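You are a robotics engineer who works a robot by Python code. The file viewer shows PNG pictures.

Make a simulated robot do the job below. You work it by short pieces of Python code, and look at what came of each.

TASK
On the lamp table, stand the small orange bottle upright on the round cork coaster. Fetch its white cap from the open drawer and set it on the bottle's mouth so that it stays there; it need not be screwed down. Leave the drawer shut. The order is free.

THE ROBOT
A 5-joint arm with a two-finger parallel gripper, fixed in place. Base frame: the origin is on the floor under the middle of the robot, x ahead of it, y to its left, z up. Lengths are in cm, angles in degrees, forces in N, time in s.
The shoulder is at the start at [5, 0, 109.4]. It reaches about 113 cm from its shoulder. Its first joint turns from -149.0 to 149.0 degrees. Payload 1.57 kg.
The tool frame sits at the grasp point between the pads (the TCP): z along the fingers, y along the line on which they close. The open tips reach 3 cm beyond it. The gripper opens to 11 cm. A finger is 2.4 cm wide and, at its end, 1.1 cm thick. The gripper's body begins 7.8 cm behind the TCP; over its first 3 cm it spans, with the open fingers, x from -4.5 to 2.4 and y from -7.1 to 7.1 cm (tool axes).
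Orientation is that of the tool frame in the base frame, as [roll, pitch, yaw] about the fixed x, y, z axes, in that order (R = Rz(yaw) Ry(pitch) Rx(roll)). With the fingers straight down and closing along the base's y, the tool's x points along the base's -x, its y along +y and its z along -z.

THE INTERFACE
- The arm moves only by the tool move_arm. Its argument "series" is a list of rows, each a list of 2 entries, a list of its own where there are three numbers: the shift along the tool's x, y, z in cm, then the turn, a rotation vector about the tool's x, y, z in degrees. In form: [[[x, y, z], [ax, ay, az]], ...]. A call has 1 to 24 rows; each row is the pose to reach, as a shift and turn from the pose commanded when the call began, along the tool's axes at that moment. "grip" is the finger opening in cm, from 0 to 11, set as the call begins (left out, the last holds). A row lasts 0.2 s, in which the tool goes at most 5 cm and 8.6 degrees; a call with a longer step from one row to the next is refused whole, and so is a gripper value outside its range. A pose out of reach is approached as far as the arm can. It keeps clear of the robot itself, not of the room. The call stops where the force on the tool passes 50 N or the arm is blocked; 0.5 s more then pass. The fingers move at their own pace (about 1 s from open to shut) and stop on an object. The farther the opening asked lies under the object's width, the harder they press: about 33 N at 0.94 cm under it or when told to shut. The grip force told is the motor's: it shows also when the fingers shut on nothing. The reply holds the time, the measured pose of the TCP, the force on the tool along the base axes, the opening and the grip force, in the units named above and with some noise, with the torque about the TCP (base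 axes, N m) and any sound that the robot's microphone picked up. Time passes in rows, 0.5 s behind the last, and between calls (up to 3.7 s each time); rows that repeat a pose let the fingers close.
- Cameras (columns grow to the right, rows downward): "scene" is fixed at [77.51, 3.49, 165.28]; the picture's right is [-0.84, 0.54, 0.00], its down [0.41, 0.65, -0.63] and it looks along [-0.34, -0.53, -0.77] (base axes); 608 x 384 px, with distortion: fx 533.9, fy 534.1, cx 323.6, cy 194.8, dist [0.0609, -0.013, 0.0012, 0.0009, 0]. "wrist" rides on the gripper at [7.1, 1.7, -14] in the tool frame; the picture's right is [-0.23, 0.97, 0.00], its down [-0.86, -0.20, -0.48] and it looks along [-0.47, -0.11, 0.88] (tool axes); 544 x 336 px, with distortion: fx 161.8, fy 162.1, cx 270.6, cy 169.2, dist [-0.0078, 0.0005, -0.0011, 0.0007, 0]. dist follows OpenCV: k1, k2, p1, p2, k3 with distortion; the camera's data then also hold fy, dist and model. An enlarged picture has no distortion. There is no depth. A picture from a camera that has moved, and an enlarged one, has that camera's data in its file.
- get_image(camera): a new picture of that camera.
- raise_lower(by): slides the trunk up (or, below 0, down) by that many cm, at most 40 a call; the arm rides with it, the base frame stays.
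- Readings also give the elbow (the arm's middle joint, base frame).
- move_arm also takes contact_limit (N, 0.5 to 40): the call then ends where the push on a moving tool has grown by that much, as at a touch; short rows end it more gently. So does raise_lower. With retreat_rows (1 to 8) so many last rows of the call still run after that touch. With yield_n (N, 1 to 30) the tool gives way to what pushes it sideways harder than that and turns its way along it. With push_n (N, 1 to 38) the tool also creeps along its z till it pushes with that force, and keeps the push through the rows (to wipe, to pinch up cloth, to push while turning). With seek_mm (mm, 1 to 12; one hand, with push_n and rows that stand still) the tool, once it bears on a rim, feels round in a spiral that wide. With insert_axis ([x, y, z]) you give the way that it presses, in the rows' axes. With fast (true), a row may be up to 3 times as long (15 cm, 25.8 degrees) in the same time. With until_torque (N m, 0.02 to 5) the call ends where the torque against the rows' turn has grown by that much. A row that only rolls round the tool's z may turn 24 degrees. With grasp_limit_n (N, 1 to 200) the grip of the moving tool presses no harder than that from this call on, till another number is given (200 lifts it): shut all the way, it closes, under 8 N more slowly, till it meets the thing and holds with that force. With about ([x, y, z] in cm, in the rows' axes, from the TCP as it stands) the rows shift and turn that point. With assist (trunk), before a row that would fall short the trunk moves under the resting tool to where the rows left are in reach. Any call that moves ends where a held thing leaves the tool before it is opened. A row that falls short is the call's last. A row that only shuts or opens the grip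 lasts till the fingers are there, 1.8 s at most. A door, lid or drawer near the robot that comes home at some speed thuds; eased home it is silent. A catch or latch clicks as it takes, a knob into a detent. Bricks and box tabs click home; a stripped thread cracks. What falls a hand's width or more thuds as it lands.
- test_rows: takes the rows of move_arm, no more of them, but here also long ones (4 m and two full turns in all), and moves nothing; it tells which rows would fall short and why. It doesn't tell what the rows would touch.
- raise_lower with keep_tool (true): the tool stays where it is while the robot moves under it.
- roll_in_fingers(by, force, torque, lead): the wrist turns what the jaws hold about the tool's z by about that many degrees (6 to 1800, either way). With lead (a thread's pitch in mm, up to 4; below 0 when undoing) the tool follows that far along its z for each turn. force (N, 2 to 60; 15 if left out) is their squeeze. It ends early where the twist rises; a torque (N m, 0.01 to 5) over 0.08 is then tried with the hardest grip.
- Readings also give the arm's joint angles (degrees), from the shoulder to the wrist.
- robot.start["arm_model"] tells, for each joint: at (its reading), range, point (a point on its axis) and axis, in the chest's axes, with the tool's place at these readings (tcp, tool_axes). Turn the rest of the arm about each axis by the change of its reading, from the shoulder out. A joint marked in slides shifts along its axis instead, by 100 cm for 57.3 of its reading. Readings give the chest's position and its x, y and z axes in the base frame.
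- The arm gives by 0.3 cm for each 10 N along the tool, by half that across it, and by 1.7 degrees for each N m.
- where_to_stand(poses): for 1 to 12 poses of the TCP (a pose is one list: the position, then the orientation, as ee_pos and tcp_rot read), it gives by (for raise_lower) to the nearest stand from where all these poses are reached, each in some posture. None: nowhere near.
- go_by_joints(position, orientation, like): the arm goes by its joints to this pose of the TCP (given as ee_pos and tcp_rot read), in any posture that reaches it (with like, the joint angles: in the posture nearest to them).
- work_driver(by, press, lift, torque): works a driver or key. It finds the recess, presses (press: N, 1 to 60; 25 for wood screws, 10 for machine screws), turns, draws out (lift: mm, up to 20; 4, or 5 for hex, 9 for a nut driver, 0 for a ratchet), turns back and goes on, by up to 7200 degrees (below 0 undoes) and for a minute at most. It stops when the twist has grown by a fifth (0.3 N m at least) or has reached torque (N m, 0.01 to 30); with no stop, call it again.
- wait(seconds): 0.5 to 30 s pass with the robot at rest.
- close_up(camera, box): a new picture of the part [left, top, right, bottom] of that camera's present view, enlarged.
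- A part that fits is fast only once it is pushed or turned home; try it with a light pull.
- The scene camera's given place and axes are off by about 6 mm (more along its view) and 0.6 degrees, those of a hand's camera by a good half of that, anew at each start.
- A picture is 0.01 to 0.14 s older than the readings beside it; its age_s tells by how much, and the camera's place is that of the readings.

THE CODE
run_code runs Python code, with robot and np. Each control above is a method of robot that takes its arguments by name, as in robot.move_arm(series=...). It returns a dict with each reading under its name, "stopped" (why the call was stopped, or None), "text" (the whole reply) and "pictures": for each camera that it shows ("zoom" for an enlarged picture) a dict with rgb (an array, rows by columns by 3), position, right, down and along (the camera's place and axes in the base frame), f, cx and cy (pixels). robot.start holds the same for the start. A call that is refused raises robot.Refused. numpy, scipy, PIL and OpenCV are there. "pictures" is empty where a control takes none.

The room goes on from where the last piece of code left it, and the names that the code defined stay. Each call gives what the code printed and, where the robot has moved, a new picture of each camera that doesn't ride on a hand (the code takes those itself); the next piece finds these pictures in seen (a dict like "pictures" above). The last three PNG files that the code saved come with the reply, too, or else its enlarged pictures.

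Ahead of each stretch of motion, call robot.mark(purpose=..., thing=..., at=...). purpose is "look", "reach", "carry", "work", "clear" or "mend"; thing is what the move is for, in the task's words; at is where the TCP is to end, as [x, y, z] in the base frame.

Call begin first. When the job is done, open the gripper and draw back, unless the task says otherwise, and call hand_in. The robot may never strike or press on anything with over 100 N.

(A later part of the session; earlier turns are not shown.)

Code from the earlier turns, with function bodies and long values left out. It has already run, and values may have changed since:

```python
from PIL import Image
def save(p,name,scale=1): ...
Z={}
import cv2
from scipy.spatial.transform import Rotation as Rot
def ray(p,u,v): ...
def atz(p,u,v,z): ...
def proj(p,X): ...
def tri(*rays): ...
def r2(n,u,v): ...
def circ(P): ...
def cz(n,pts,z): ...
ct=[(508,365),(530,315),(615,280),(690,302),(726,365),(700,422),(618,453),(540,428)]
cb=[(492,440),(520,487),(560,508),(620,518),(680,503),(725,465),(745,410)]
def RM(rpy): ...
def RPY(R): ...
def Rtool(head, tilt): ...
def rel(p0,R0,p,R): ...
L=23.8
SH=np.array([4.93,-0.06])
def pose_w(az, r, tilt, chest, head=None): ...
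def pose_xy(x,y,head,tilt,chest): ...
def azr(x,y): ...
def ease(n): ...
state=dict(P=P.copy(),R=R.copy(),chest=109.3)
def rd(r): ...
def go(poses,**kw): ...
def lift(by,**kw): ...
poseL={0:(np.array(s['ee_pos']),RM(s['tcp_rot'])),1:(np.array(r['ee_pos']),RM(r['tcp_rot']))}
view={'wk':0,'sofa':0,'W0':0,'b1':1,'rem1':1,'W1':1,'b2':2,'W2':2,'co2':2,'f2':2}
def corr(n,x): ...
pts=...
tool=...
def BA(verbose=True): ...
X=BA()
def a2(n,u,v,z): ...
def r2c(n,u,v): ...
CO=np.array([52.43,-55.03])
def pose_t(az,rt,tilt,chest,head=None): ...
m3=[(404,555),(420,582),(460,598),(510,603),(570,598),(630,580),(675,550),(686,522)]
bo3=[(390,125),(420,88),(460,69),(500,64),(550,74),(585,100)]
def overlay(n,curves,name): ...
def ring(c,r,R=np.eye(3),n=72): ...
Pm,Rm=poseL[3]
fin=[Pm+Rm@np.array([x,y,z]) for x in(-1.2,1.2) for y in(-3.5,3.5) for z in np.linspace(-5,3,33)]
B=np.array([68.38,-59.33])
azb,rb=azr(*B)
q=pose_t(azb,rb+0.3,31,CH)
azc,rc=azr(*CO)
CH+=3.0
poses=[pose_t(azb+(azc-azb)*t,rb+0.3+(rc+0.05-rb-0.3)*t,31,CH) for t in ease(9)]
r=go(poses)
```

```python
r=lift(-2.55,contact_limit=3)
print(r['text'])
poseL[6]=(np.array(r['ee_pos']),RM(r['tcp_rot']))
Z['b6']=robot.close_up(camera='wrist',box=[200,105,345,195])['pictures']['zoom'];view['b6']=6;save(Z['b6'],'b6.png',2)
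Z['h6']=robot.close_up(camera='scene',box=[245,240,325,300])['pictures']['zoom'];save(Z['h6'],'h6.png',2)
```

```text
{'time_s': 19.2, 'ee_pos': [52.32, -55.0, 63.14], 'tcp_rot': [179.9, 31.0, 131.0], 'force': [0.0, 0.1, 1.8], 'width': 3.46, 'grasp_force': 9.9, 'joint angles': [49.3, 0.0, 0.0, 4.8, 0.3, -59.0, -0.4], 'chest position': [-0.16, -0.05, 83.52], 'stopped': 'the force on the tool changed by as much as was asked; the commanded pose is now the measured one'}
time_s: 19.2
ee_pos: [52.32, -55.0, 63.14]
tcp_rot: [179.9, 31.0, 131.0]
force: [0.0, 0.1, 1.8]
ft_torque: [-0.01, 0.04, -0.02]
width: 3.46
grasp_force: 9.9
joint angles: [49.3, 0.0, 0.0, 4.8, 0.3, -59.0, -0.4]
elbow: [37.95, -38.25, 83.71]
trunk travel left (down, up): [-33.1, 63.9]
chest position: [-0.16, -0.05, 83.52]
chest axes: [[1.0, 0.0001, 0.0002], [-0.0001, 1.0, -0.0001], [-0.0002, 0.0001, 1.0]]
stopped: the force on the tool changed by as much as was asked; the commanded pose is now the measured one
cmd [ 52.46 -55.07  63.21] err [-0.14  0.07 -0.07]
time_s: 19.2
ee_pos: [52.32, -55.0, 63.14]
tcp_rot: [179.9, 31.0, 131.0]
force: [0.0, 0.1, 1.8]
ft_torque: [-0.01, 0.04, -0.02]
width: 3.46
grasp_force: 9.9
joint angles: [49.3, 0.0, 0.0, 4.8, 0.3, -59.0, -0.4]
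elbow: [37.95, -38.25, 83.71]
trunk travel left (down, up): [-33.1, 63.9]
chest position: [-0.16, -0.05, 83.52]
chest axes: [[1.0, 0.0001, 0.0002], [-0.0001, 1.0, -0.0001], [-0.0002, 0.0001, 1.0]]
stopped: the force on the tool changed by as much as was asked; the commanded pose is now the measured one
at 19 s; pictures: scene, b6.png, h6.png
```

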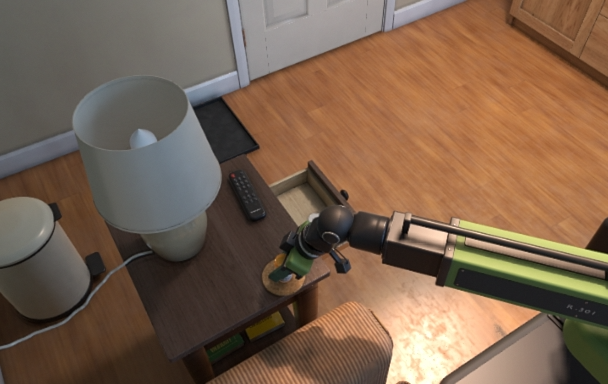

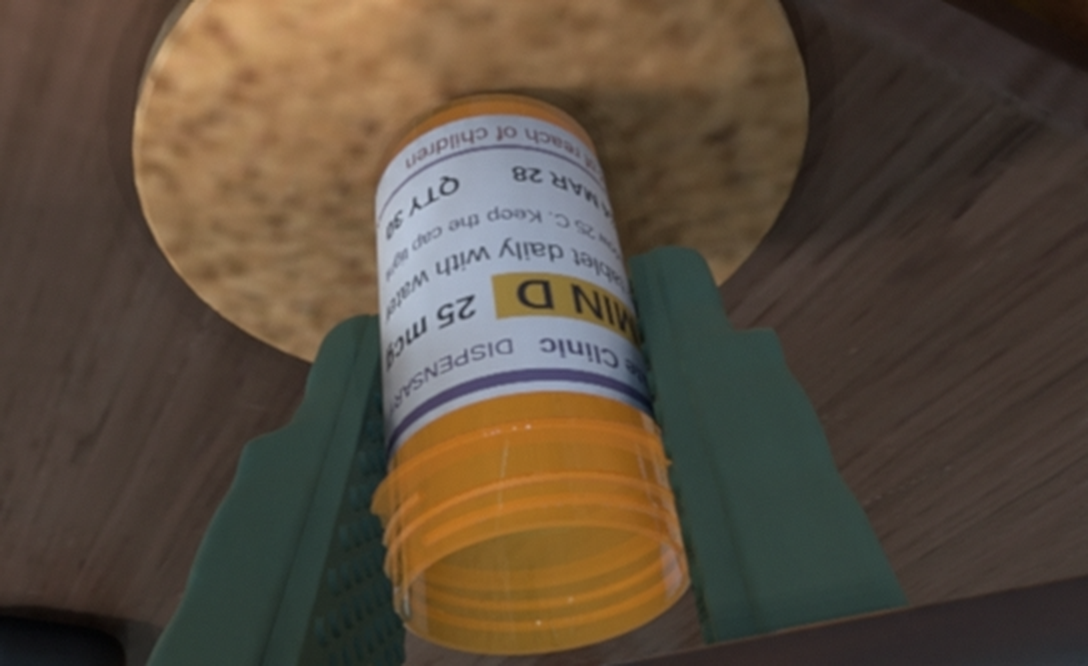

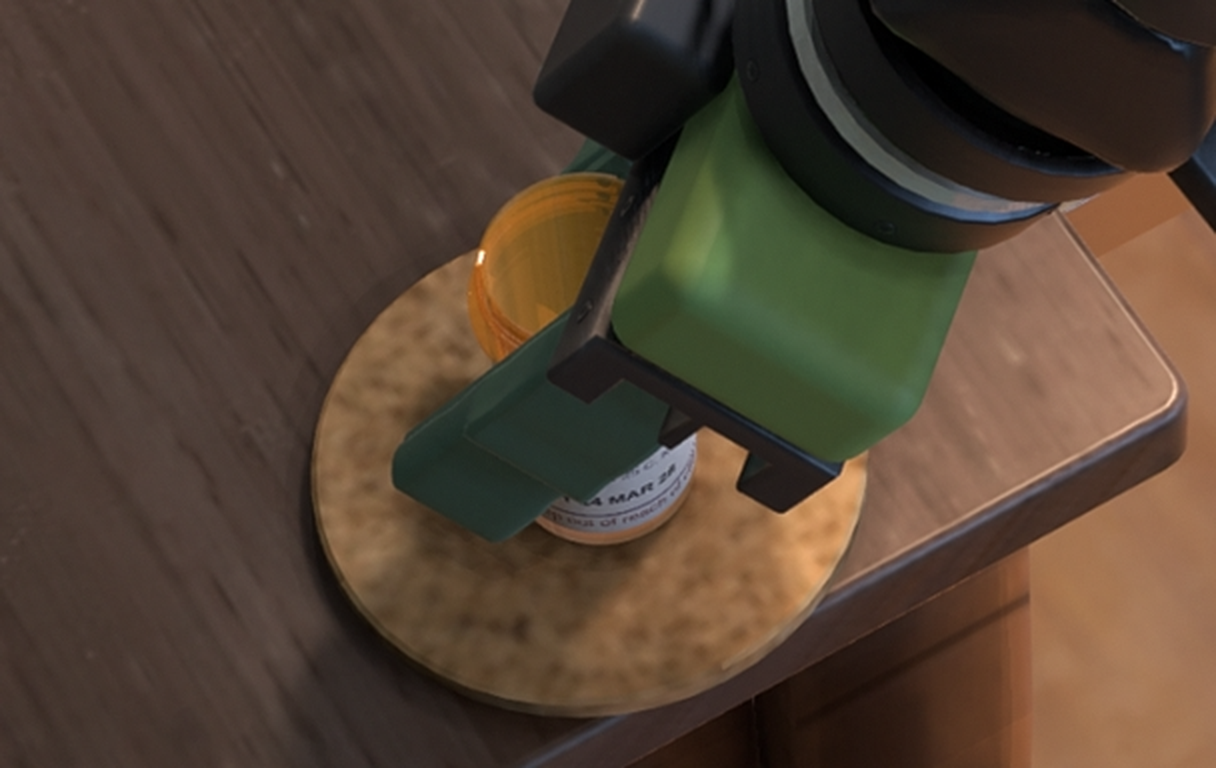

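```python
from scipy.interpolate import PchipInterpolator
state['P']=np.array(r['ee_pos']);state['R']=RM(r['tcp_rot'])
CH=state['P'][2]+L*np.cos(np.radians(31))-0.04;print(CH)
CAP=np.array([34.1,-71.0]);azk,rk=azr(*CAP);az6,r6=azr(*state['P'][:2]);print(azk,rk,az6,r6)
K=np.array([[az6,r6,31,az6+0.2],[az6,68.5,31,az6+0.2],[az6-1.2,65.2,29,az6+0.2],[-54.5,63.8,27,-48],[-59.5,65.5,21,-42],[-63.5,69.5,12,-33],[-66.3,73.7,4.5,-24.5],[azk,rk,0,-20]])
f=PchipInterpolator(np.arange(len(K)),K)
def pose_k(k,ch):
    az,rt,tilt,head=k
    Rr=Rot.from_euler('z',az,degrees=True).as_matrix()@Rot.from_euler('y',-tilt,degrees=True).as_matrix()@Rot.from_euler('z',head-az,degrees=True).as_matrix()@np.diag([-1.,1,-1])
    return np.array([SH[0]+rt*np.cos(np.radians(az)),SH[1]+rt*np.sin(np.radians(az)),ch+0.04+L*Rr[2,2]]),Rr
poses=[pose_k(f(t*(len(K)-1)),CH) for t in ease(16)]
def fingerpts(w): return np.array([[x,sg*(w/2+d),z] for x in(-1.2,0,1.2) for sg in(-1,1) for z in np.linspace(-7.8,3,12) for d in (0,1.1 if z>0.5 else 1.9)])
BC=state['P'][:2]+0.0
for p,Rr in poses:
    F=p+fingerpts(7)@Rr.T
    db=np.linalg.norm(F[F[:,2]<65.6][:,:2]-BC,axis=1).min()-2.0
    ov=(F[:,0]>41.5)&(F[:,1]<-49)
    print(p,'bottle %.1f'%db,'table %.1f'%((F[ov,2].min()-58.05) if ov.any() else 99),'zmin %.1f xmax %.1f'%(F[:,2].min(),F[:,0].max()))
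print(robot.test_rows(series=[rel(state['P'],state['R'],*q) for q in poses])['text'])
```

```text
83.50058175671028
-67.64789992588635 76.70314530708633 -49.219688746852256 72.55491506438416
[ 51.59 -54.15  63.14] bottle 1.5 table 1.9 zmin 59.9 xmax 56.7
[ 50.7  -53.12  63.14] bottle 1.5 table 1.9 zmin 59.9 xmax 55.9
[ 49.72 -51.99  63.14] bottle 1.8 table 1.9 zmin 59.9 xmax 54.9
[ 48.4  -50.94  63.02] bottle 2.4 table 1.8 zmin 59.8 xmax 53.5
[ 46.76 -50.34  62.77] bottle 3.2 table 1.5 zmin 59.5 xmax 51.9
[ 44.77 -50.64  62.58] bottle 3.8 table 1.4 zmin 59.3 xmax 49.8
[ 42.17 -51.87  62.36] bottle 4.7 table 0.9 zmin 58.9 xmax 47.1
[ 39.97 -54.03  61.89] bottle 5.9 table 0.2 zmin 58.3 xmax 44.8
[ 38.03 -56.71  61.27] bottle 7.8 table -0.1 zmin 57.6 xmax 42.5
[ 36.72 -59.76  60.65] bottle 9.4 table 99.0 zmin 56.9 xmax 41.0
[ 35.78 -62.78  60.2 ] bottle 11.2 table 99.0 zmin 56.6 xmax 39.7
[ 35.01 -65.49  59.94] bottle 13.1 table 99.0 zmin 56.5 xmax 38.6
[ 34.54 -67.63  59.81] bottle 14.6 table 99.0 zmin 56.5 xmax 37.9
[ 34.27 -69.16  59.76] bottle 15.7 table 99.0 zmin 56.6 xmax 37.4
[ 34.12 -70.27  59.74] bottle 16.5 table 99.0 zmin 56.7 xmax 37.2
[ 34.1  -71.    59.74] bottle 17.0 table 99.0 zmin 56.7 xmax 37.1
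every row is in reach
at 19 s; pictures: scene
```

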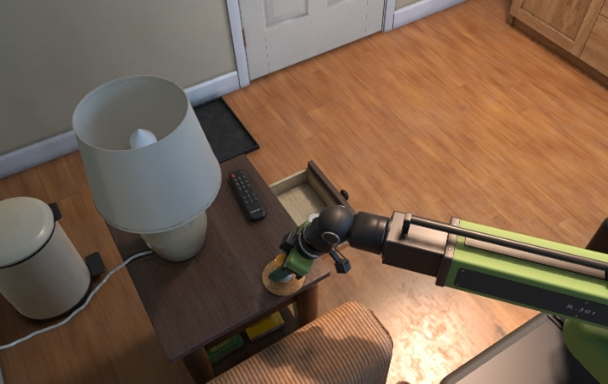

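```python
K=np.array([[az6,r6,31,az6+0.2],[az6,68.8,32,az6+0.2],[az6-1.0,66.2,34,az6-0.5],[-54.5,66.0,34.5,-52],[-59.5,67.3,33,-52],[-64,69.3,28,-47],[-67,72.5,16,-36],[azk,rk,0,-20]])
f=PchipInterpolator(np.arange(len(K)),K)
poses=[pose_k(f(t*(len(K)-1)),CH) for t in ease(17)]
for p,Rr in poses:
    F=p+fingerpts(7)@Rr.T
    db=np.linalg.norm(F[F[:,2]<65.6][:,:2]-BC,axis=1).min()-2.0
    ov=(F[:,0]>41.0)&(F[:,1]<-49)
    print(p,'bottle %.1f'%db,'table %.1f'%((F[ov,2].min()-58.05) if ov.any() else 99),'zmin %.1f xmax %.1f'%(F[:,2].min(),F[:,0].max()),'cam',p+Rr@[7.1,1.7,-14])
rows=[rel(state['P'],state['R'],*q) for q in poses]
print(robot.test_rows(series=rows)['text'])
print([round(np.degrees(Rot.from_matrix(a[1].T@b[1]).magnitude()),1) for a,b in zip(poses,poses[1:])])
```

```text
[ 51.66 -54.23  63.17] bottle 1.5 table 1.9 zmin 60.0 xmax 56.8 cam [ 44.22 -43.05  71.48]
[ 50.88 -53.33  63.24] bottle 1.5 table 2.0 zmin 60.0 xmax 56.0 cam [ 43.42 -42.11  71.47]
[ 50.06 -52.38  63.33] bottle 1.6 table 2.1 zmin 60.1 xmax 55.2 cam [ 42.56 -41.12  71.47]
[ 49.08 -51.47  63.49] bottle 2.0 table 2.3 zmin 60.3 xmax 54.3 cam [ 41.53 -40.11  71.46]
[ 47.81 -50.89  63.73] bottle 2.4 table 2.5 zmin 60.6 xmax 53.0 cam [ 40.25 -39.36  71.44]
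[ 46.68 -51.33  63.85] bottle 2.0 table 2.6 zmin 60.7 xmax 51.9 cam [ 39.25 -39.65  71.43]
[ 44.5  -52.9   63.92] bottle 1.8 table 2.6 zmin 60.7 xmax 49.8 cam [ 37.43 -40.94  71.42]
[ 42.22 -54.67  63.9 ] bottle 3.0 table 2.5 zmin 60.6 xmax 47.4 cam [ 35.44 -42.53  71.39]
[ 40.07 -56.97  63.7 ] bottle 5.2 table 2.2 zmin 60.3 xmax 45.2 cam [ 33.61 -44.77  71.37]
[ 38.   -59.19  63.39] bottle 7.5 table 1.8 zmin 59.8 xmax 43.1 cam [ 31.82 -47.05  71.37]
[ 36.06 -61.35  62.84] bottle 10.0 table 99.0 zmin 59.1 xmax 41.0 cam [ 29.95 -49.59  71.41]
[ 34.61 -63.4   62.13] bottle 12.1 table 99.0 zmin 58.3 xmax 39.3 cam [ 28.51 -52.3   71.56]
[ 33.52 -65.46  61.23] bottle 14.0 table 99.0 zmin 57.3 xmax 38.0 cam [ 27.41 -55.54  71.88]
[ 33.28 -67.16  60.52] bottle 15.1 table 99.0 zmin 56.7 xmax 37.4 cam [ 27.12 -58.66  72.31]
[ 33.45 -68.64  60.05] bottle 15.8 table 99.0 zmin 56.5 xmax 37.2 cam [ 27.26 -61.68  72.8 ]
[ 33.74 -69.95  59.81] bottle 16.5 table 99.0 zmin 56.5 xmax 37.1 cam [ 27.58 -64.54  73.3 ]
[ 34.1  -71.    59.74] bottle 17.0 table 99.0 zmin 56.7 xmax 37.1 cam [ 28.01 -66.97  73.74]
every row is in reach
[np.float64(0.3), np.float64(0.4), np.float64(0.7), np.float64(1.1), np.float64(0.9), np.float64(1.7), np.float64(1.4), np.float64(1.8), np.float64(2.1), np.float64(4.2), np.float64(5.4), np.float64(7.5), np.float64(7.8), np.float64(7.6), np.float64(7.2), np.float64(6.1)]
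at 19 s; pictures: scene
```

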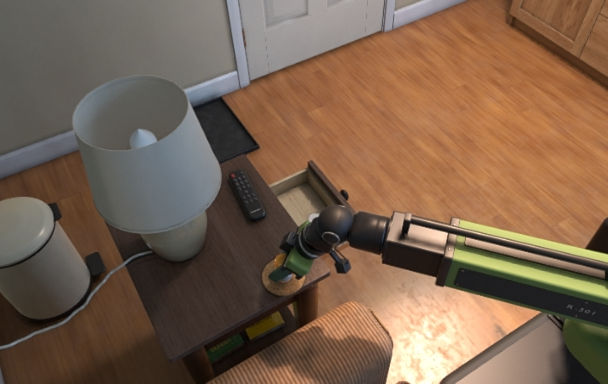

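```python
K=np.array([[az6,r6,31,az6+0.2],[az6,68.3,31.5,az6+0.2],[az6-0.7,65.1,32,az6-0.5],[-54.5,65.3,32.5,-52],[-59.8,67.0,33,-52],[-64.2,69.3,28,-47],[-67,72.5,16,-36],[azk,rk,0,-20]])
f=PchipInterpolator(np.arange(len(K)),K)
poses=[pose_k(f(t*(len(K)-1)),CH) for t in ease(17)]
mb=[];mt=[]
for p,Rr in poses:
    F=p+fingerpts(7)@Rr.T
    mb.append(np.linalg.norm(F[F[:,2]<65.6][:,:2]-BC,axis=1).min()-2.0)
    ov=(F[:,0]>41.0)&(F[:,1]<-49);mt.append((F[ov,2].min()-58.05) if ov.any() else 99)
print(np.array(mb),min(mt))
assert min(mt)>1.4
robot.mark(purpose='clear',thing='small orange bottle',at=[float(v) for v in poses[4][0]])
r=go([(state['P'],state['R'])],grip=7.0)
robot.mark(purpose='reach',thing='white cap',at=[34.1,-71.0,50.9])
r=go(poses)
poseL[7]=(np.array(r['ee_pos']),RM(r['tcp_rot']))
W7=robot.get_image(camera='wrist')['pictures']['wrist'];Z['W7']=W7;view['W7']=7;save(W7,'w7.png',2)
c=proj(corr('W7',X),[[*CAP,48.5]])[0];print(c)
Z['k7']=robot.close_up(camera='wrist',box=[int(c[0]-48),int(c[1]-30),int(c[0]+48),int(c[1]+30)])['pictures']['zoom'];view['k7']=7;save(Z['k7'],'k7.png',2)
Z['bot7']=robot.close_up(camera='scene',box=[243,243,323,298])['pictures']['zoom'];save(Z['bot7'],'bot7.png',2)
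```

```text
[ 1.5   1.5   1.73  2.51  3.43  3.17  2.66  3.52  5.65  7.92 10.28 12.3
 14.09 15.09 15.79 16.46 17.  ] 1.8370650050554076
{'time_s': 19.9, 'ee_pos': [52.3, -55.0, 63.13], 'tcp_rot': [179.9, 31.0, 131.0], 'force': [0.6, 0.3, -0.8], 'width': 7.06, 'grasp_force': 0.1, 'joint angles': [49.4, 0.0, 0.0, 4.8, 0.3, -59.0, -0.4], 'chest position': [-0.15, -0.06, 83.52], 'stopped': None}
cmd [ 52.32 -55.    63.14] err [-0.02  0.   -0.01] [0. 0. 0.]
{'time_s': 24.0, 'ee_pos': [34.11, -71.06, 59.73], 'tcp_rot': [179.9, -0.1, 160.0], 'force': [0.4, -0.3, 0.4], 'width': 7.06, 'grasp_force': 0.1, 'joint angles': [67.7, 0.0, 0.0, 14.2, 0.1, -90.1, -47.8], 'chest position': [-0.15, -0.06, 83.54], 'stopped': None}
cmd [ 34.1  -71.    59.74] err [ 0.01 -0.06 -0.01] [ 0.13  0.06 -0.  ]
[269.16 131.43]
at 24 s; pictures: scene, w7.png, k7.png, bot7.png
```

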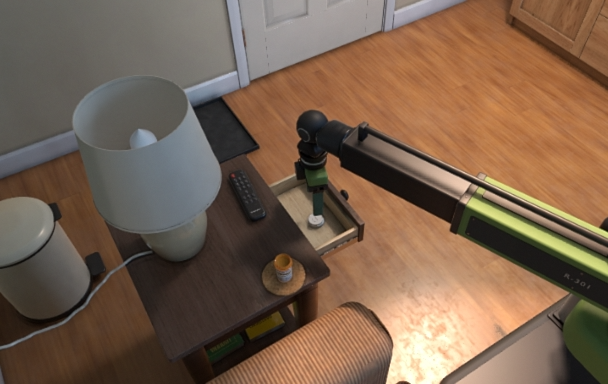

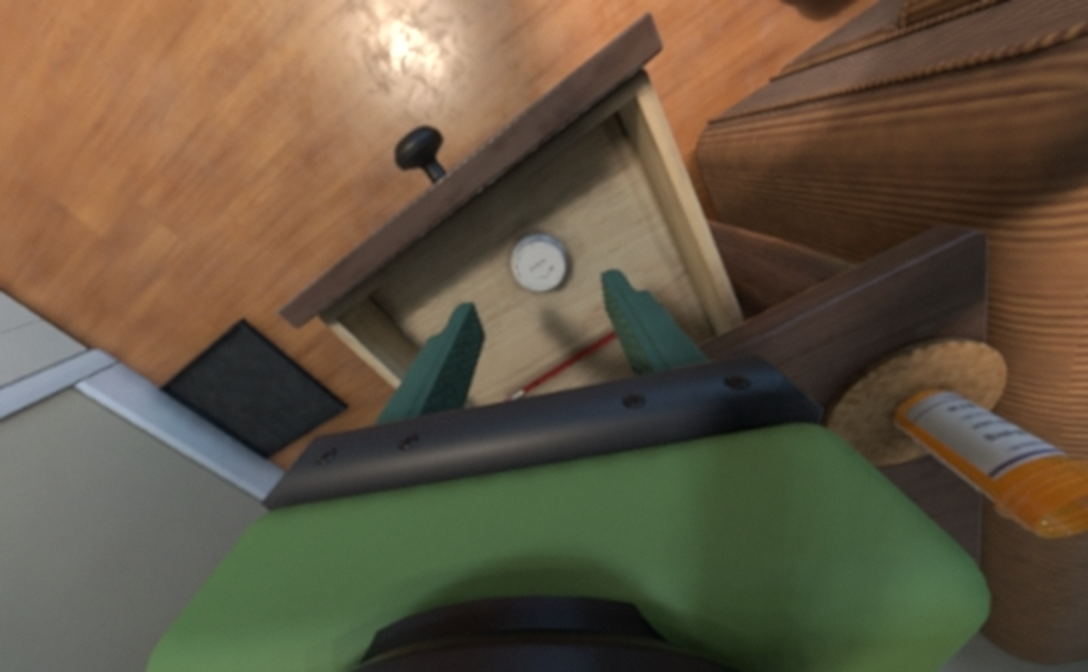

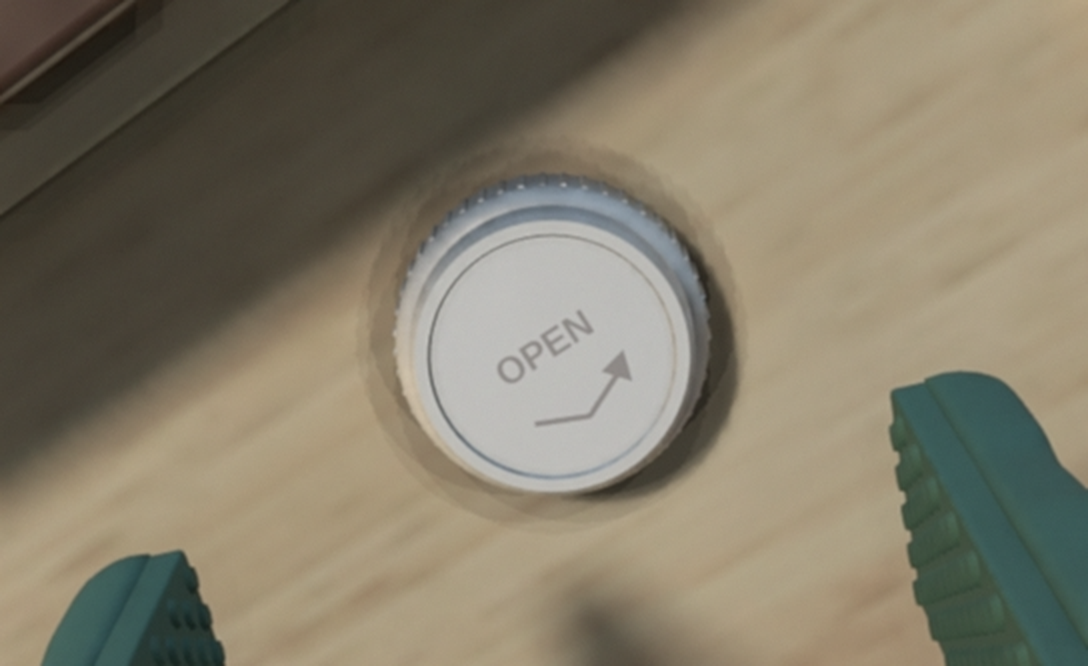

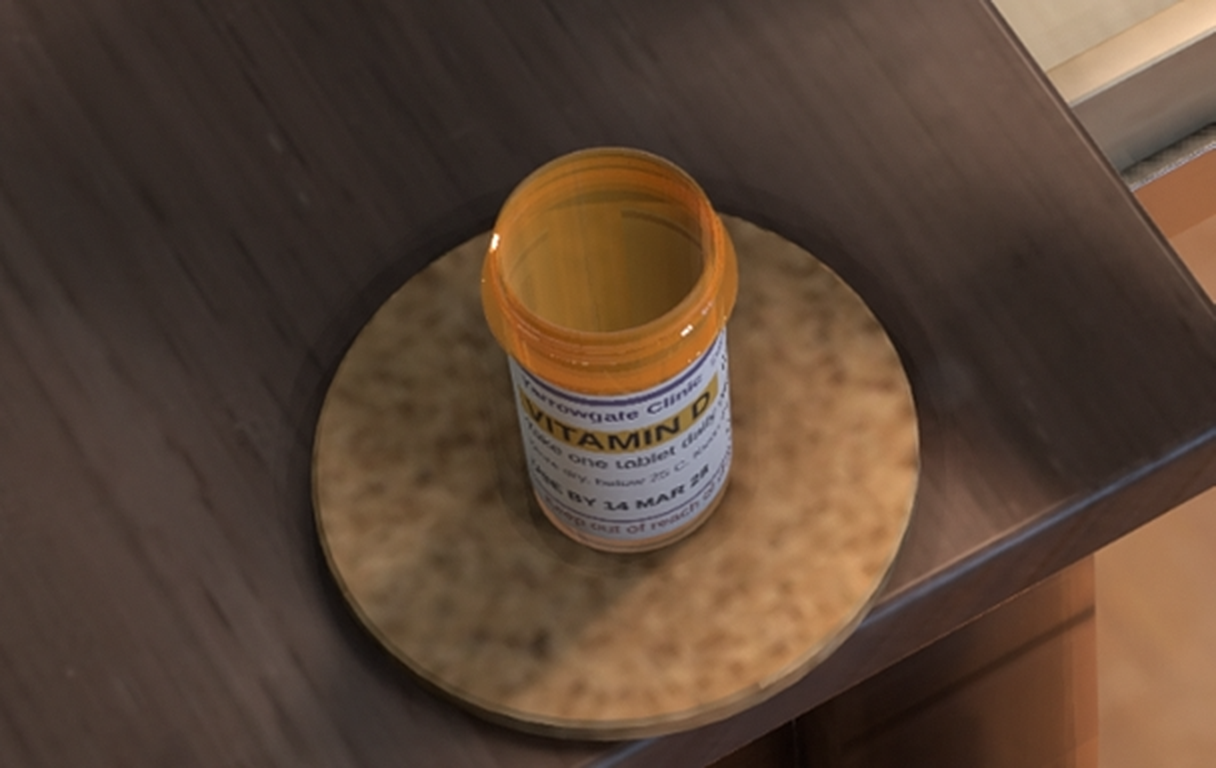

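```python
pts['O']=[('cap',608,342),('k7',510,371)]
pts['arrtip']=[('cap',620,413),('k7',626,351)]
pts['arrbend']=[('cap',569,391),('k7',591,415)]
pts['arrtail']=[('cap',564,356),('k7',535,424)]
pts['D'].append(('b3',536,262));pts['8'].append(('b3',521,144))
pts['topnear'].append(('W7',649,13));pts['topfar'].append(('W7',279,313));pts['knob'].append(('W7',418,148))
pts['D2']=[('bot7',703,401),('b6',532,295)]
pts['82']=[('bot7',704,474),('b6',518,175)]
tool+= [((1.2,-3.53,3),7,('k7',182,550)),((1.2,3.53,3),7,('k7',892,391))]
X=BA()
kt=[(415,350),(440,275),(490,234),(555,220),(630,243),(680,300),(691,360),(660,445),(610,482),(550,492),(480,470),(432,415)]
kb=[(395,335),(412,268),(450,215),(500,184),(555,173),(620,190),(675,235),(703,295),(710,340)]
for z in (49,49.3,49.6): print('top',z,cz('k7',kt,z),cz('cap',ct,z))
for z in (47.3,47.6,47.9,48.2): print('bot',z,cz('k7',kb,z),cz('cap',cb,z))
bt7=[(497,240),(515,192),(555,159),(610,147),(665,160),(707,197),(721,245),(705,298),(665,330),(610,343),(555,332),(513,297)]
bb7=[(535,495),(555,527),(590,547),(630,552),(680,537),(715,508),(731,470)]
for z in (65.2,65.4,65.6): print('btop',z,cz('bot7',bt7,z))
for z in (58.57,58.7): print('bbot',z,cz('bot7',bb7,z))
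```

```text
D bottle [ 67.46 -57.77  61.76] 0.04
D b1 [ 67.46 -57.77  61.76] 0.15
D b2 [ 67.46 -57.77  61.76] 0.04
D b3 [ 67.46 -57.77  61.76] 0.07
8 bottle [ 67.59 -57.85  59.6 ] 0.02
8 b1 [ 67.59 -57.85  59.6 ] 0.1
8 b2 [ 67.59 -57.85  59.6 ] 0.04
8 b3 [ 67.59 -57.85  59.6 ] 0.05
red dr [ 49.18 -88.05  59.7 ] 0.01
red rem1 [ 49.18 -88.05  59.7 ] 0.08
red f2 [ 49.18 -88.05  59.7 ] 0.06
0 dr [ 48.66 -81.32  59.77] 0.01
0 rem1 [ 48.66 -81.32  59.77] 0.1
0 f2 [ 48.66 -81.32  59.77] 0.02
corner dr [ 42.39 -95.2   57.76] 0.01
corner rem1 [ 42.39 -95.2   57.76] 0.14
corner f2 [ 42.39 -95.2   57.76] 0.02
scratch bottle [ 64.89 -64.56  58.  ] 0.0
scratch b1 [ 64.89 -64.56  58.  ] 0.03
topnear dr [ 26.07 -59.91  54.25] 0.01
topnear wk [ 26.07 -59.91  54.25] 0.06
topnear W7 [ 26.07 -59.91  54.25] 0.02
topfar dr [ 26.05 -85.99  54.37] 0.01
topfar wk [ 26.05 -85.99  54.37] 0.09
topfar W7 [ 26.05 -85.99  54.37] 0.09
knob dr [ 23.46 -73.04  50.43] 0.01
knob wk [ 23.46 -73.04  50.43] 0.08
knob W7 [ 23.46 -73.04  50.43] 0.04
botnear dr [ 26.   -59.9   46.37] 0.01
botnear wk [ 26.   -59.9   46.37] 0.1
spot coaster [ 55.17 -52.75  58.46] 0.0
spot co2 [ 55.17 -52.75  58.46] 0.0
spot2 coaster [ 52.37 -53.54  58.41] 0.01
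spot2 co2 [ 52.37 -53.54  58.41] 0.04
notch coaster [ 52.53 -50.17  58.43] 0.01
notch co2 [ 52.53 -50.17  58.43] 0.02
O cap [ 33.99 -71.59  49.09] 0.0
O k7 [ 33.99 -71.59  49.09] 0.02
arrtip cap [ 34.65 -70.1   49.14] 0.0
arrtip k7 [ 34.65 -70.1   49.14] 0.01
arrbend cap [ 35.15 -71.    49.13] 0.0
arrbend k7 [ 35.15 -71.    49.13] 0.01
arrtail cap [ 34.82 -71.72  49.12] 0.0
arrtail k7 [ 34.82 -71.72  49.12] 0.0
D2 bot7 [ 51.7  -53.06  62.43] 0.01
D2 b6 [ 51.7  -53.06  62.43] 0.02
82 bot7 [ 51.83 -53.04  60.35] 0.04
82 b6 [ 51.83 -53.04  60.35] 0.09
(-1.2, -3.5, 3) h1 [-0.03 -0.03  0.03]
(1.2, -3.5, 3) h1 [-0.05  0.07 -0.04]
(-1.2, -3.5, 3) h2 [ 0.09  0.01 -0.02]
(1.2, -3.5, 3) h2 [ 0.02  0.05 -0.03]
(-1.2, -5.5, 3) hand [ 0.03 -0.02 -0.01]
(1.2, -5.5, 3) hand [ 0.01 -0.01  0.  ]
(1.2, -3.5, 3) b2 [0.12 0.03 0.09]
(-1.2, -3.5, 3) b2 [0.14 0.04 0.14]
(1.2, 3.5, 3) b2 [-0.01 -0.04  0.04]
(1.2, -5.5, 3) wk [-0.01 -0.   -0.  ]
(-1.2, -5.5, 3) wk [0.08 0.02 0.03]
(1.2, -3.53, 3) k7 [-0.15  0.02 -0.04]
(1.2, 3.53, 3) k7 [-0.19 -0.09 -0.07]
[ 0.43  0.47  0.48 -0.12 -0.29  0.28 -0.29  0.1   0.14 -0.16 -0.01  0.07]
top 49 [ 34.24 -71.02   1.93   0.02] [ 34.1  -71.11   1.92   0.01]
top 49.3 [ 34.17 -70.97   1.9    0.02] [ 34.21 -70.92   1.91   0.01]
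top 49.6 [ 34.1  -70.93   1.88   0.02] [ 34.32 -70.72   1.91   0.01]
bot 47.3 [ 34.34 -71.1    2.31   0.02] [ 34.04 -71.32   2.3    0.02]
bot 47.6 [ 34.27 -71.06   2.28   0.02] [ 34.15 -71.13   2.29   0.02]
bot 47.9 [ 34.2  -71.01   2.26   0.02] [ 34.26 -70.93   2.29   0.02]
bot 48.2 [ 34.13 -70.97   2.23   0.02] [ 34.37 -70.74   2.28   0.02]
btop 65.2 [ 52.24 -54.79   1.8    0.04]
btop 65.4 [ 52.29 -54.67   1.79   0.04]
btop 65.6 [ 52.34 -54.56   1.79   0.04]
bbot 58.57 [ 52.33 -54.79   1.66   0.01]
bbot 58.7 [ 52.36 -54.72   1.66   0.01]
at 24 s; pictures: none, as the robot has not moved
```

```python
robot.mark(purpose='reach',thing='white cap',at=[34.1,-71.0,50.8])
r=lift(-8.9,contact_limit=4)
poseL[8]=(np.array(r['ee_pos']),RM(r['tcp_rot']))
Z['k8']=robot.close_up(camera='wrist',box=[215,112,335,186])['pictures']['zoom'];view['k8']=8;save(Z['k8'],'k8.png',2)
Z['h8']=robot.close_up(camera='scene',box=[280,195,350,245])['pictures']['zoom'];save(Z['h8'],'h8.png',2)
```

```text
{'time_s': 30.2, 'ee_pos': [34.16, -70.98, 50.93], 'tcp_rot': [179.9, -0.1, 160.0], 'force': [0.5, 0.6, -0.1], 'width': 7.06, 'grasp_force': 0.1, 'joint angles': [67.7, 0.0, 0.0, 14.2, 0.1, -90.0, -47.7], 'chest position': [-0.08, 0.08, 74.65], 'stopped': None}
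cmd [ 34.1  -71.    50.84] err [0.06 0.02 0.09]
at 30 s; pictures: scene, k8.png, h8.png
```

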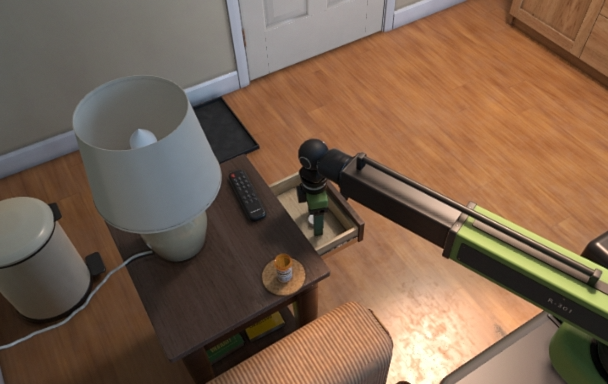

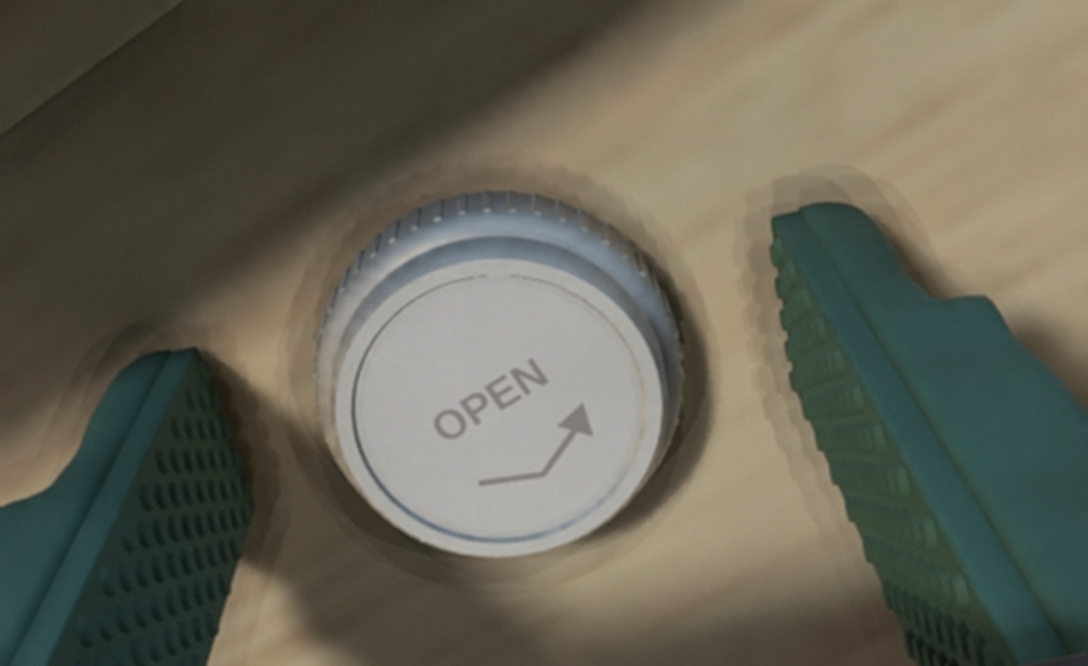

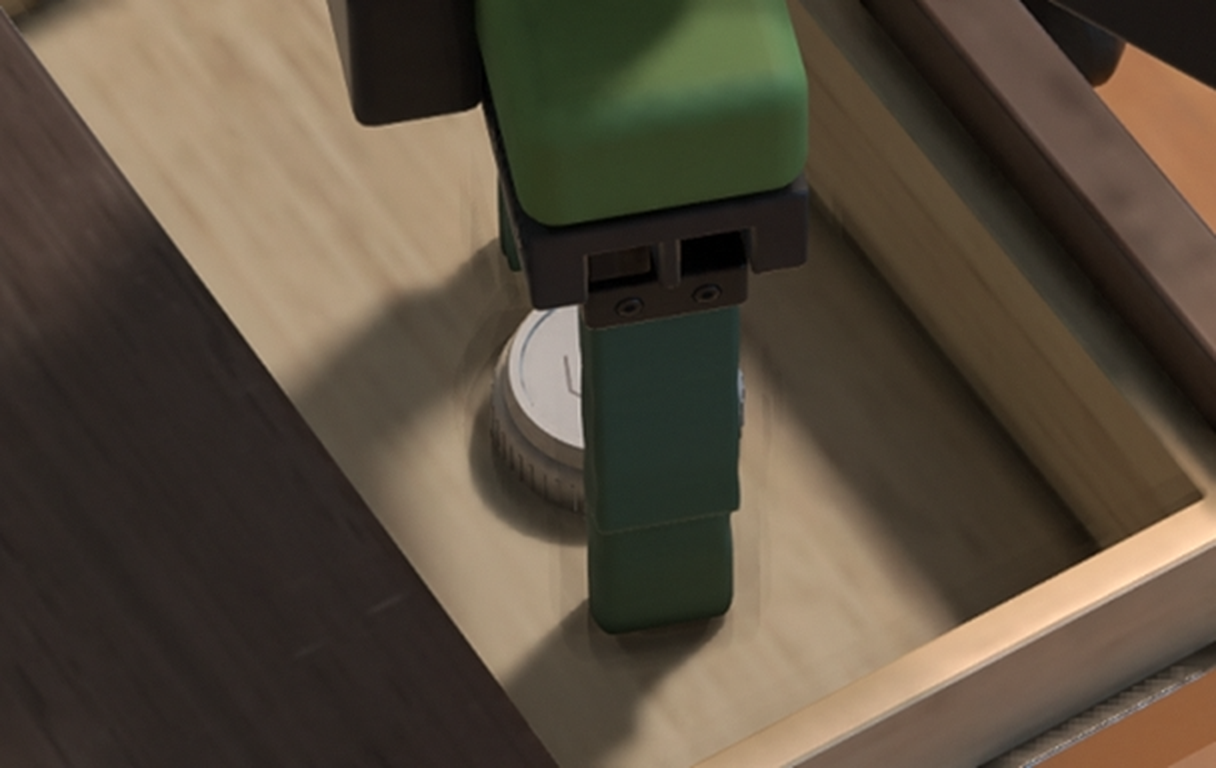

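```python
r=go([(state['P'],state['R'])],grip=0,grasp_limit_n=12)
poseL[9]=(np.array(r['ee_pos']),RM(r['tcp_rot']))
Z['k9']=robot.close_up(camera='wrist',box=[215,112,335,186])['pictures']['zoom'];view['k9']=9;save(Z['k9'],'k9.png',2)
Z['h9']=robot.close_up(camera='scene',box=[280,195,350,245])['pictures']['zoom'];save(Z['h9'],'h9.png',2)
```

```text
{'time_s': 32.8, 'ee_pos': [34.15, -71.02, 50.92], 'tcp_rot': [179.9, 0.0, 160.0], 'force': [0.5, 0.2, 0.6], 'width': 4.3, 'grasp_force': 10.1, 'joint angles': [67.8, 0.0, 0.0, 14.2, 0.1, -90.0, -47.8], 'chest position': [-0.08, 0.08, 74.64], 'stopped': None}
cmd [ 34.1  -71.    50.84] err [ 0.05 -0.02  0.08] [ 0.09 -0.03 -0.  ]
at 33 s; pictures: scene, k9.png, h9.png
```

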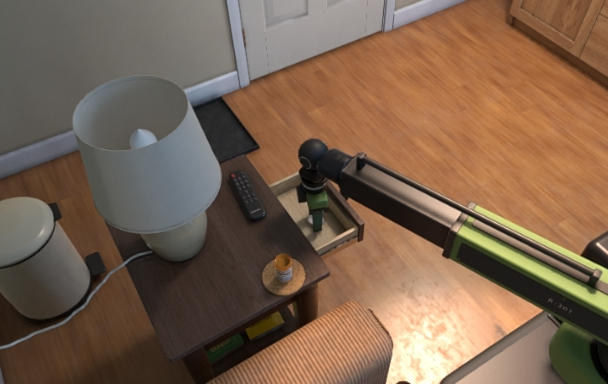

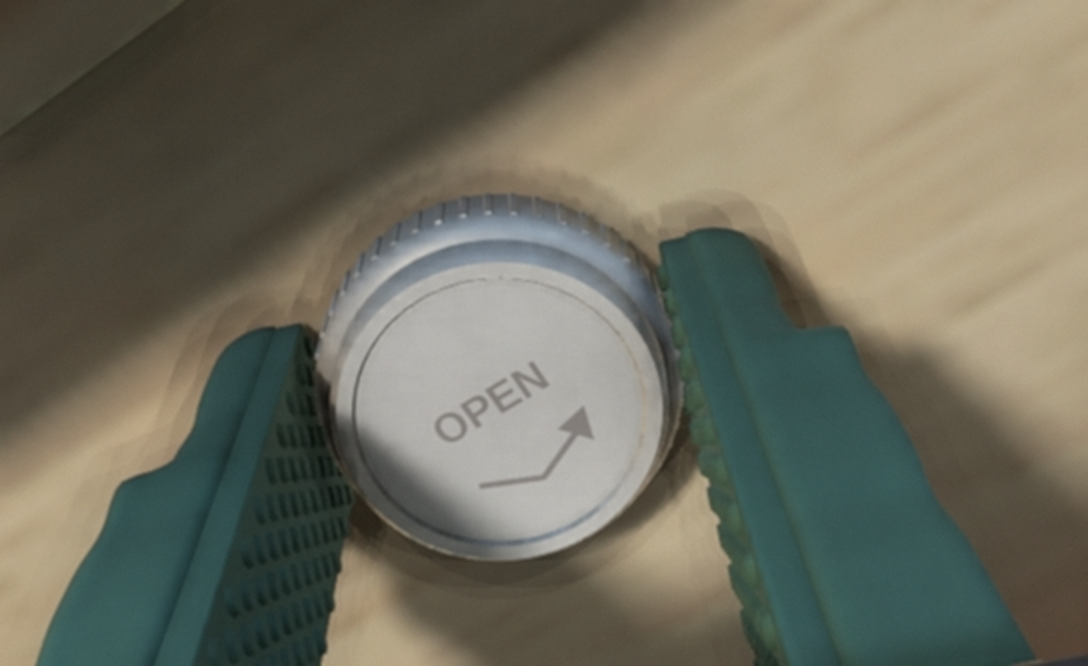

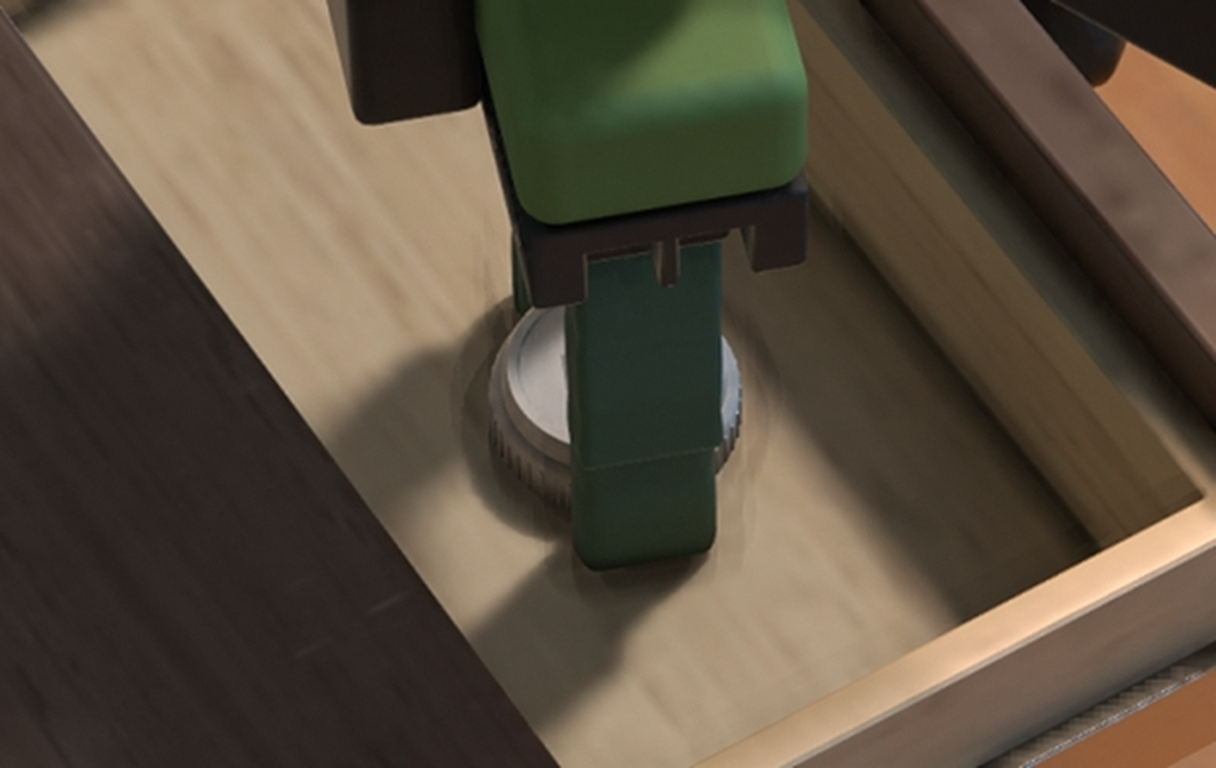

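```python
robot.mark(purpose='carry',thing='white cap',at=[52.2,-54.87,67.6])
r=lift(21.3)
p0=state['P'].copy();T=np.array([52.21,-54.87,p0[2]])
poses=[(p0+(T-p0)*t,state['R']) for t in ease(11)]
r=go(poses)
poseL[10]=(np.array(r['ee_pos']),RM(r['tcp_rot']))
Z['k10']=robot.close_up(camera='wrist',box=[205,100,335,186])['pictures']['zoom'];view['k10']=10;save(Z['k10'],'k10.png',2)
Z['h10']=robot.close_up(camera='scene',box=[238,228,328,298])['pictures']['zoom'];save(Z['h10'],'h10.png',2)
```

```text
{'time_s': 35.8, 'ee_pos': [34.04, -70.99, 72.24], 'tcp_rot': [179.9, 0.0, 160.0], 'force': [0.1, 0.5, 0.9], 'width': 4.3, 'grasp_force': 10.9, 'joint angles': [67.8, 0.0, 0.0, 14.2, 0.1, -90.0, -47.8], 'chest position': [-0.04, 0.05, 95.98], 'stopped': None}
cmd [ 34.1  -71.    72.14] err [-0.06  0.01  0.1 ]
{'time_s': 38.5, 'ee_pos': [52.27, -54.9, 72.2], 'tcp_rot': [179.9, 0.0, 160.0], 'force': [-0.1, -0.4, 0.2], 'width': 4.3, 'grasp_force': 10.0, 'joint angles': [49.3, 0.0, 0.0, 11.7, 0.1, -90.0, -29.3], 'chest position': [-0.03, 0.05, 95.98], 'stopped': None}
cmd [ 52.21 -54.87  72.14] err [ 0.06 -0.03  0.06] [ 0.09 -0.03 -0.  ]
at 39 s; pictures: scene, k10.png, h10.png
```

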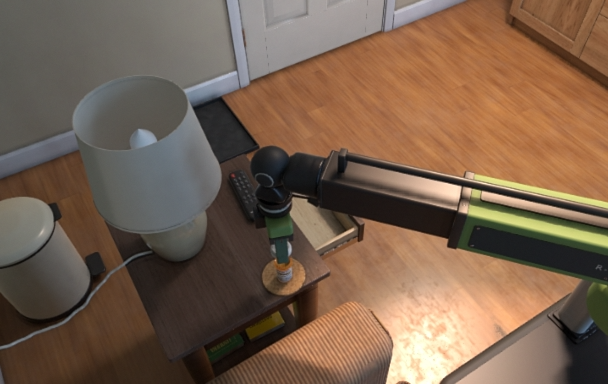

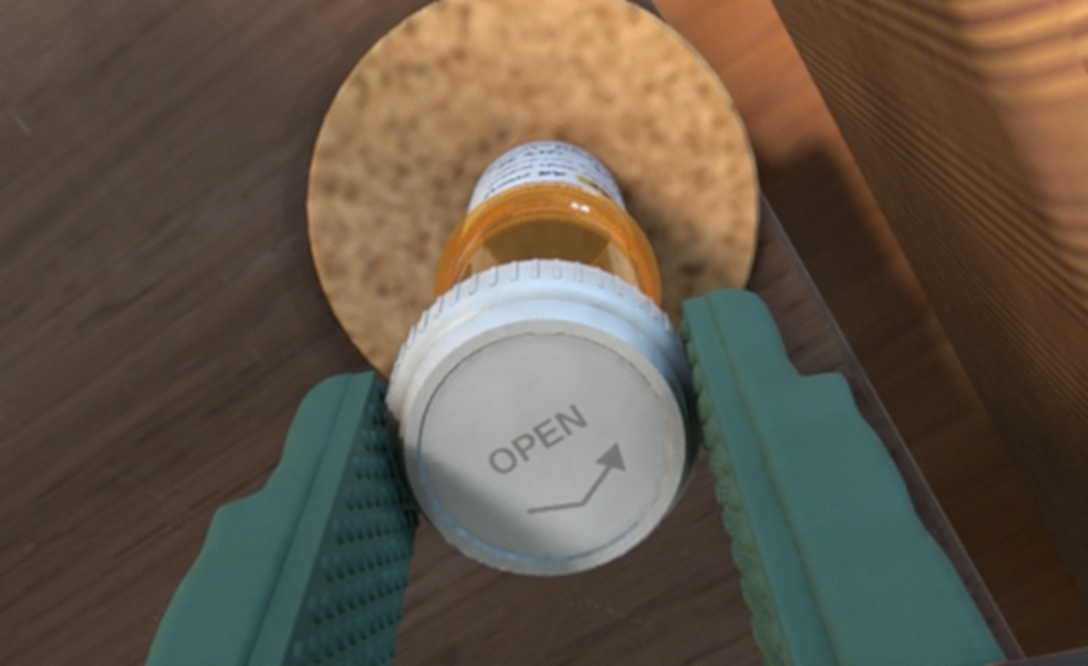

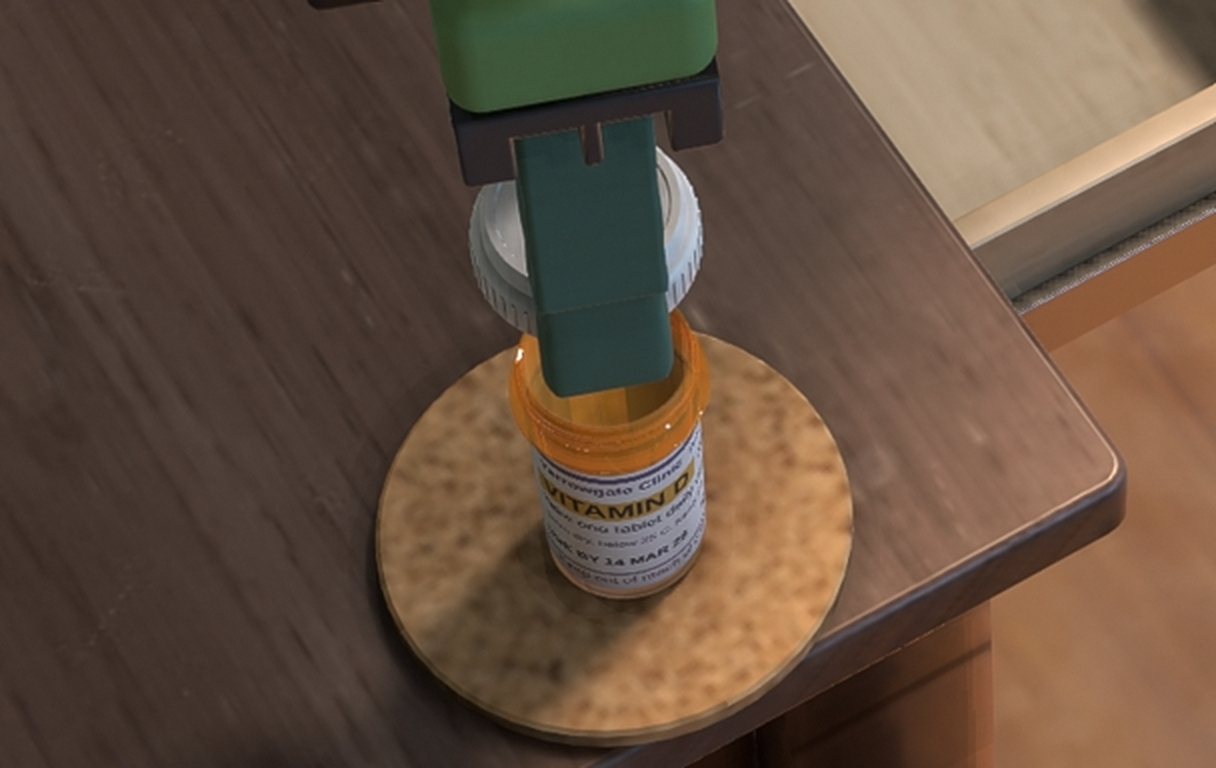

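```python
Z['k10z']=robot.close_up(camera='wrist',box=[240,112,302,150])['pictures']['zoom'];view['k10z']=10
Pm,Rm=poseL[10]
zc=Pm[2]-50.92
kt10=[(404,455),(425,385),(480,336),(550,318),(620,340),(670,395),(685,450),(655,525),(605,565),(545,576),(475,555),(425,510)]
print('cap top wrist',cz('k10',kt10,49.22+zc))
kb10=[(388,395),(405,340),(440,297),(490,268),(545,258),(600,270),(650,300),(678,340)]
print('cap bot wrist',cz('k10',kb10,47.75+zc))
cs=[(470,235),(473,265),(488,300),(510,322),(533,335),(672,307),(692,280),(702,245)]
print('cap bot scene',cz('h10',cs,47.75+zc))
fl=[(436,292),(445,250),(470,215),(505,192),(550,183),(600,196),(635,225),(655,262),(661,298)]
for z in (64.1,64.3): print('flange',z,cz('k10',fl,z))
ml=[(452,283),(462,248),(490,216),(545,198),(600,213),(633,245),(648,285)]
print('mouth',cz('k10',ml,65.3))
C0=[52.3,-54.77]
overlay('k10z',[(ring([*C0,65.3],1.8),(0,255,0)),(ring([*C0,65.3],1.62),(0,255,0)),(ring([*C0,64.2],2.03),(0,0,255)),(ring([*C0,58.6],1.66),(255,0,0)),(ring([Pm[0]+.07,Pm[1]+.03,47.75+zc],2.27),(255,0,255))],'o.png')
overlay('h10',[(ring([*C0,65.3],1.8),(0,255,0)),(ring([*C0,64.2],2.03),(0,0,255)),(ring([*C0,58.6],1.66),(255,0,0)),(ring([Pm[0]+.07,Pm[1]+.03,47.75+zc],2.27),(255,0,255))],'o2.png')
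```

```text
cap top wrist [ 52.45 -54.88   1.91   0.02]
cap bot wrist [ 52.38 -54.89   2.24   0.01]
cap bot scene [ 52.31 -55.06   2.27   0.02]
flange 64.1 [ 52.36 -54.74   2.03   0.01]
flange 64.3 [ 52.3  -54.7    2.01   0.01]
mouth [ 52.04 -54.52   1.69   0.01]
at 39 s; pictures: o.png, o2.png
```

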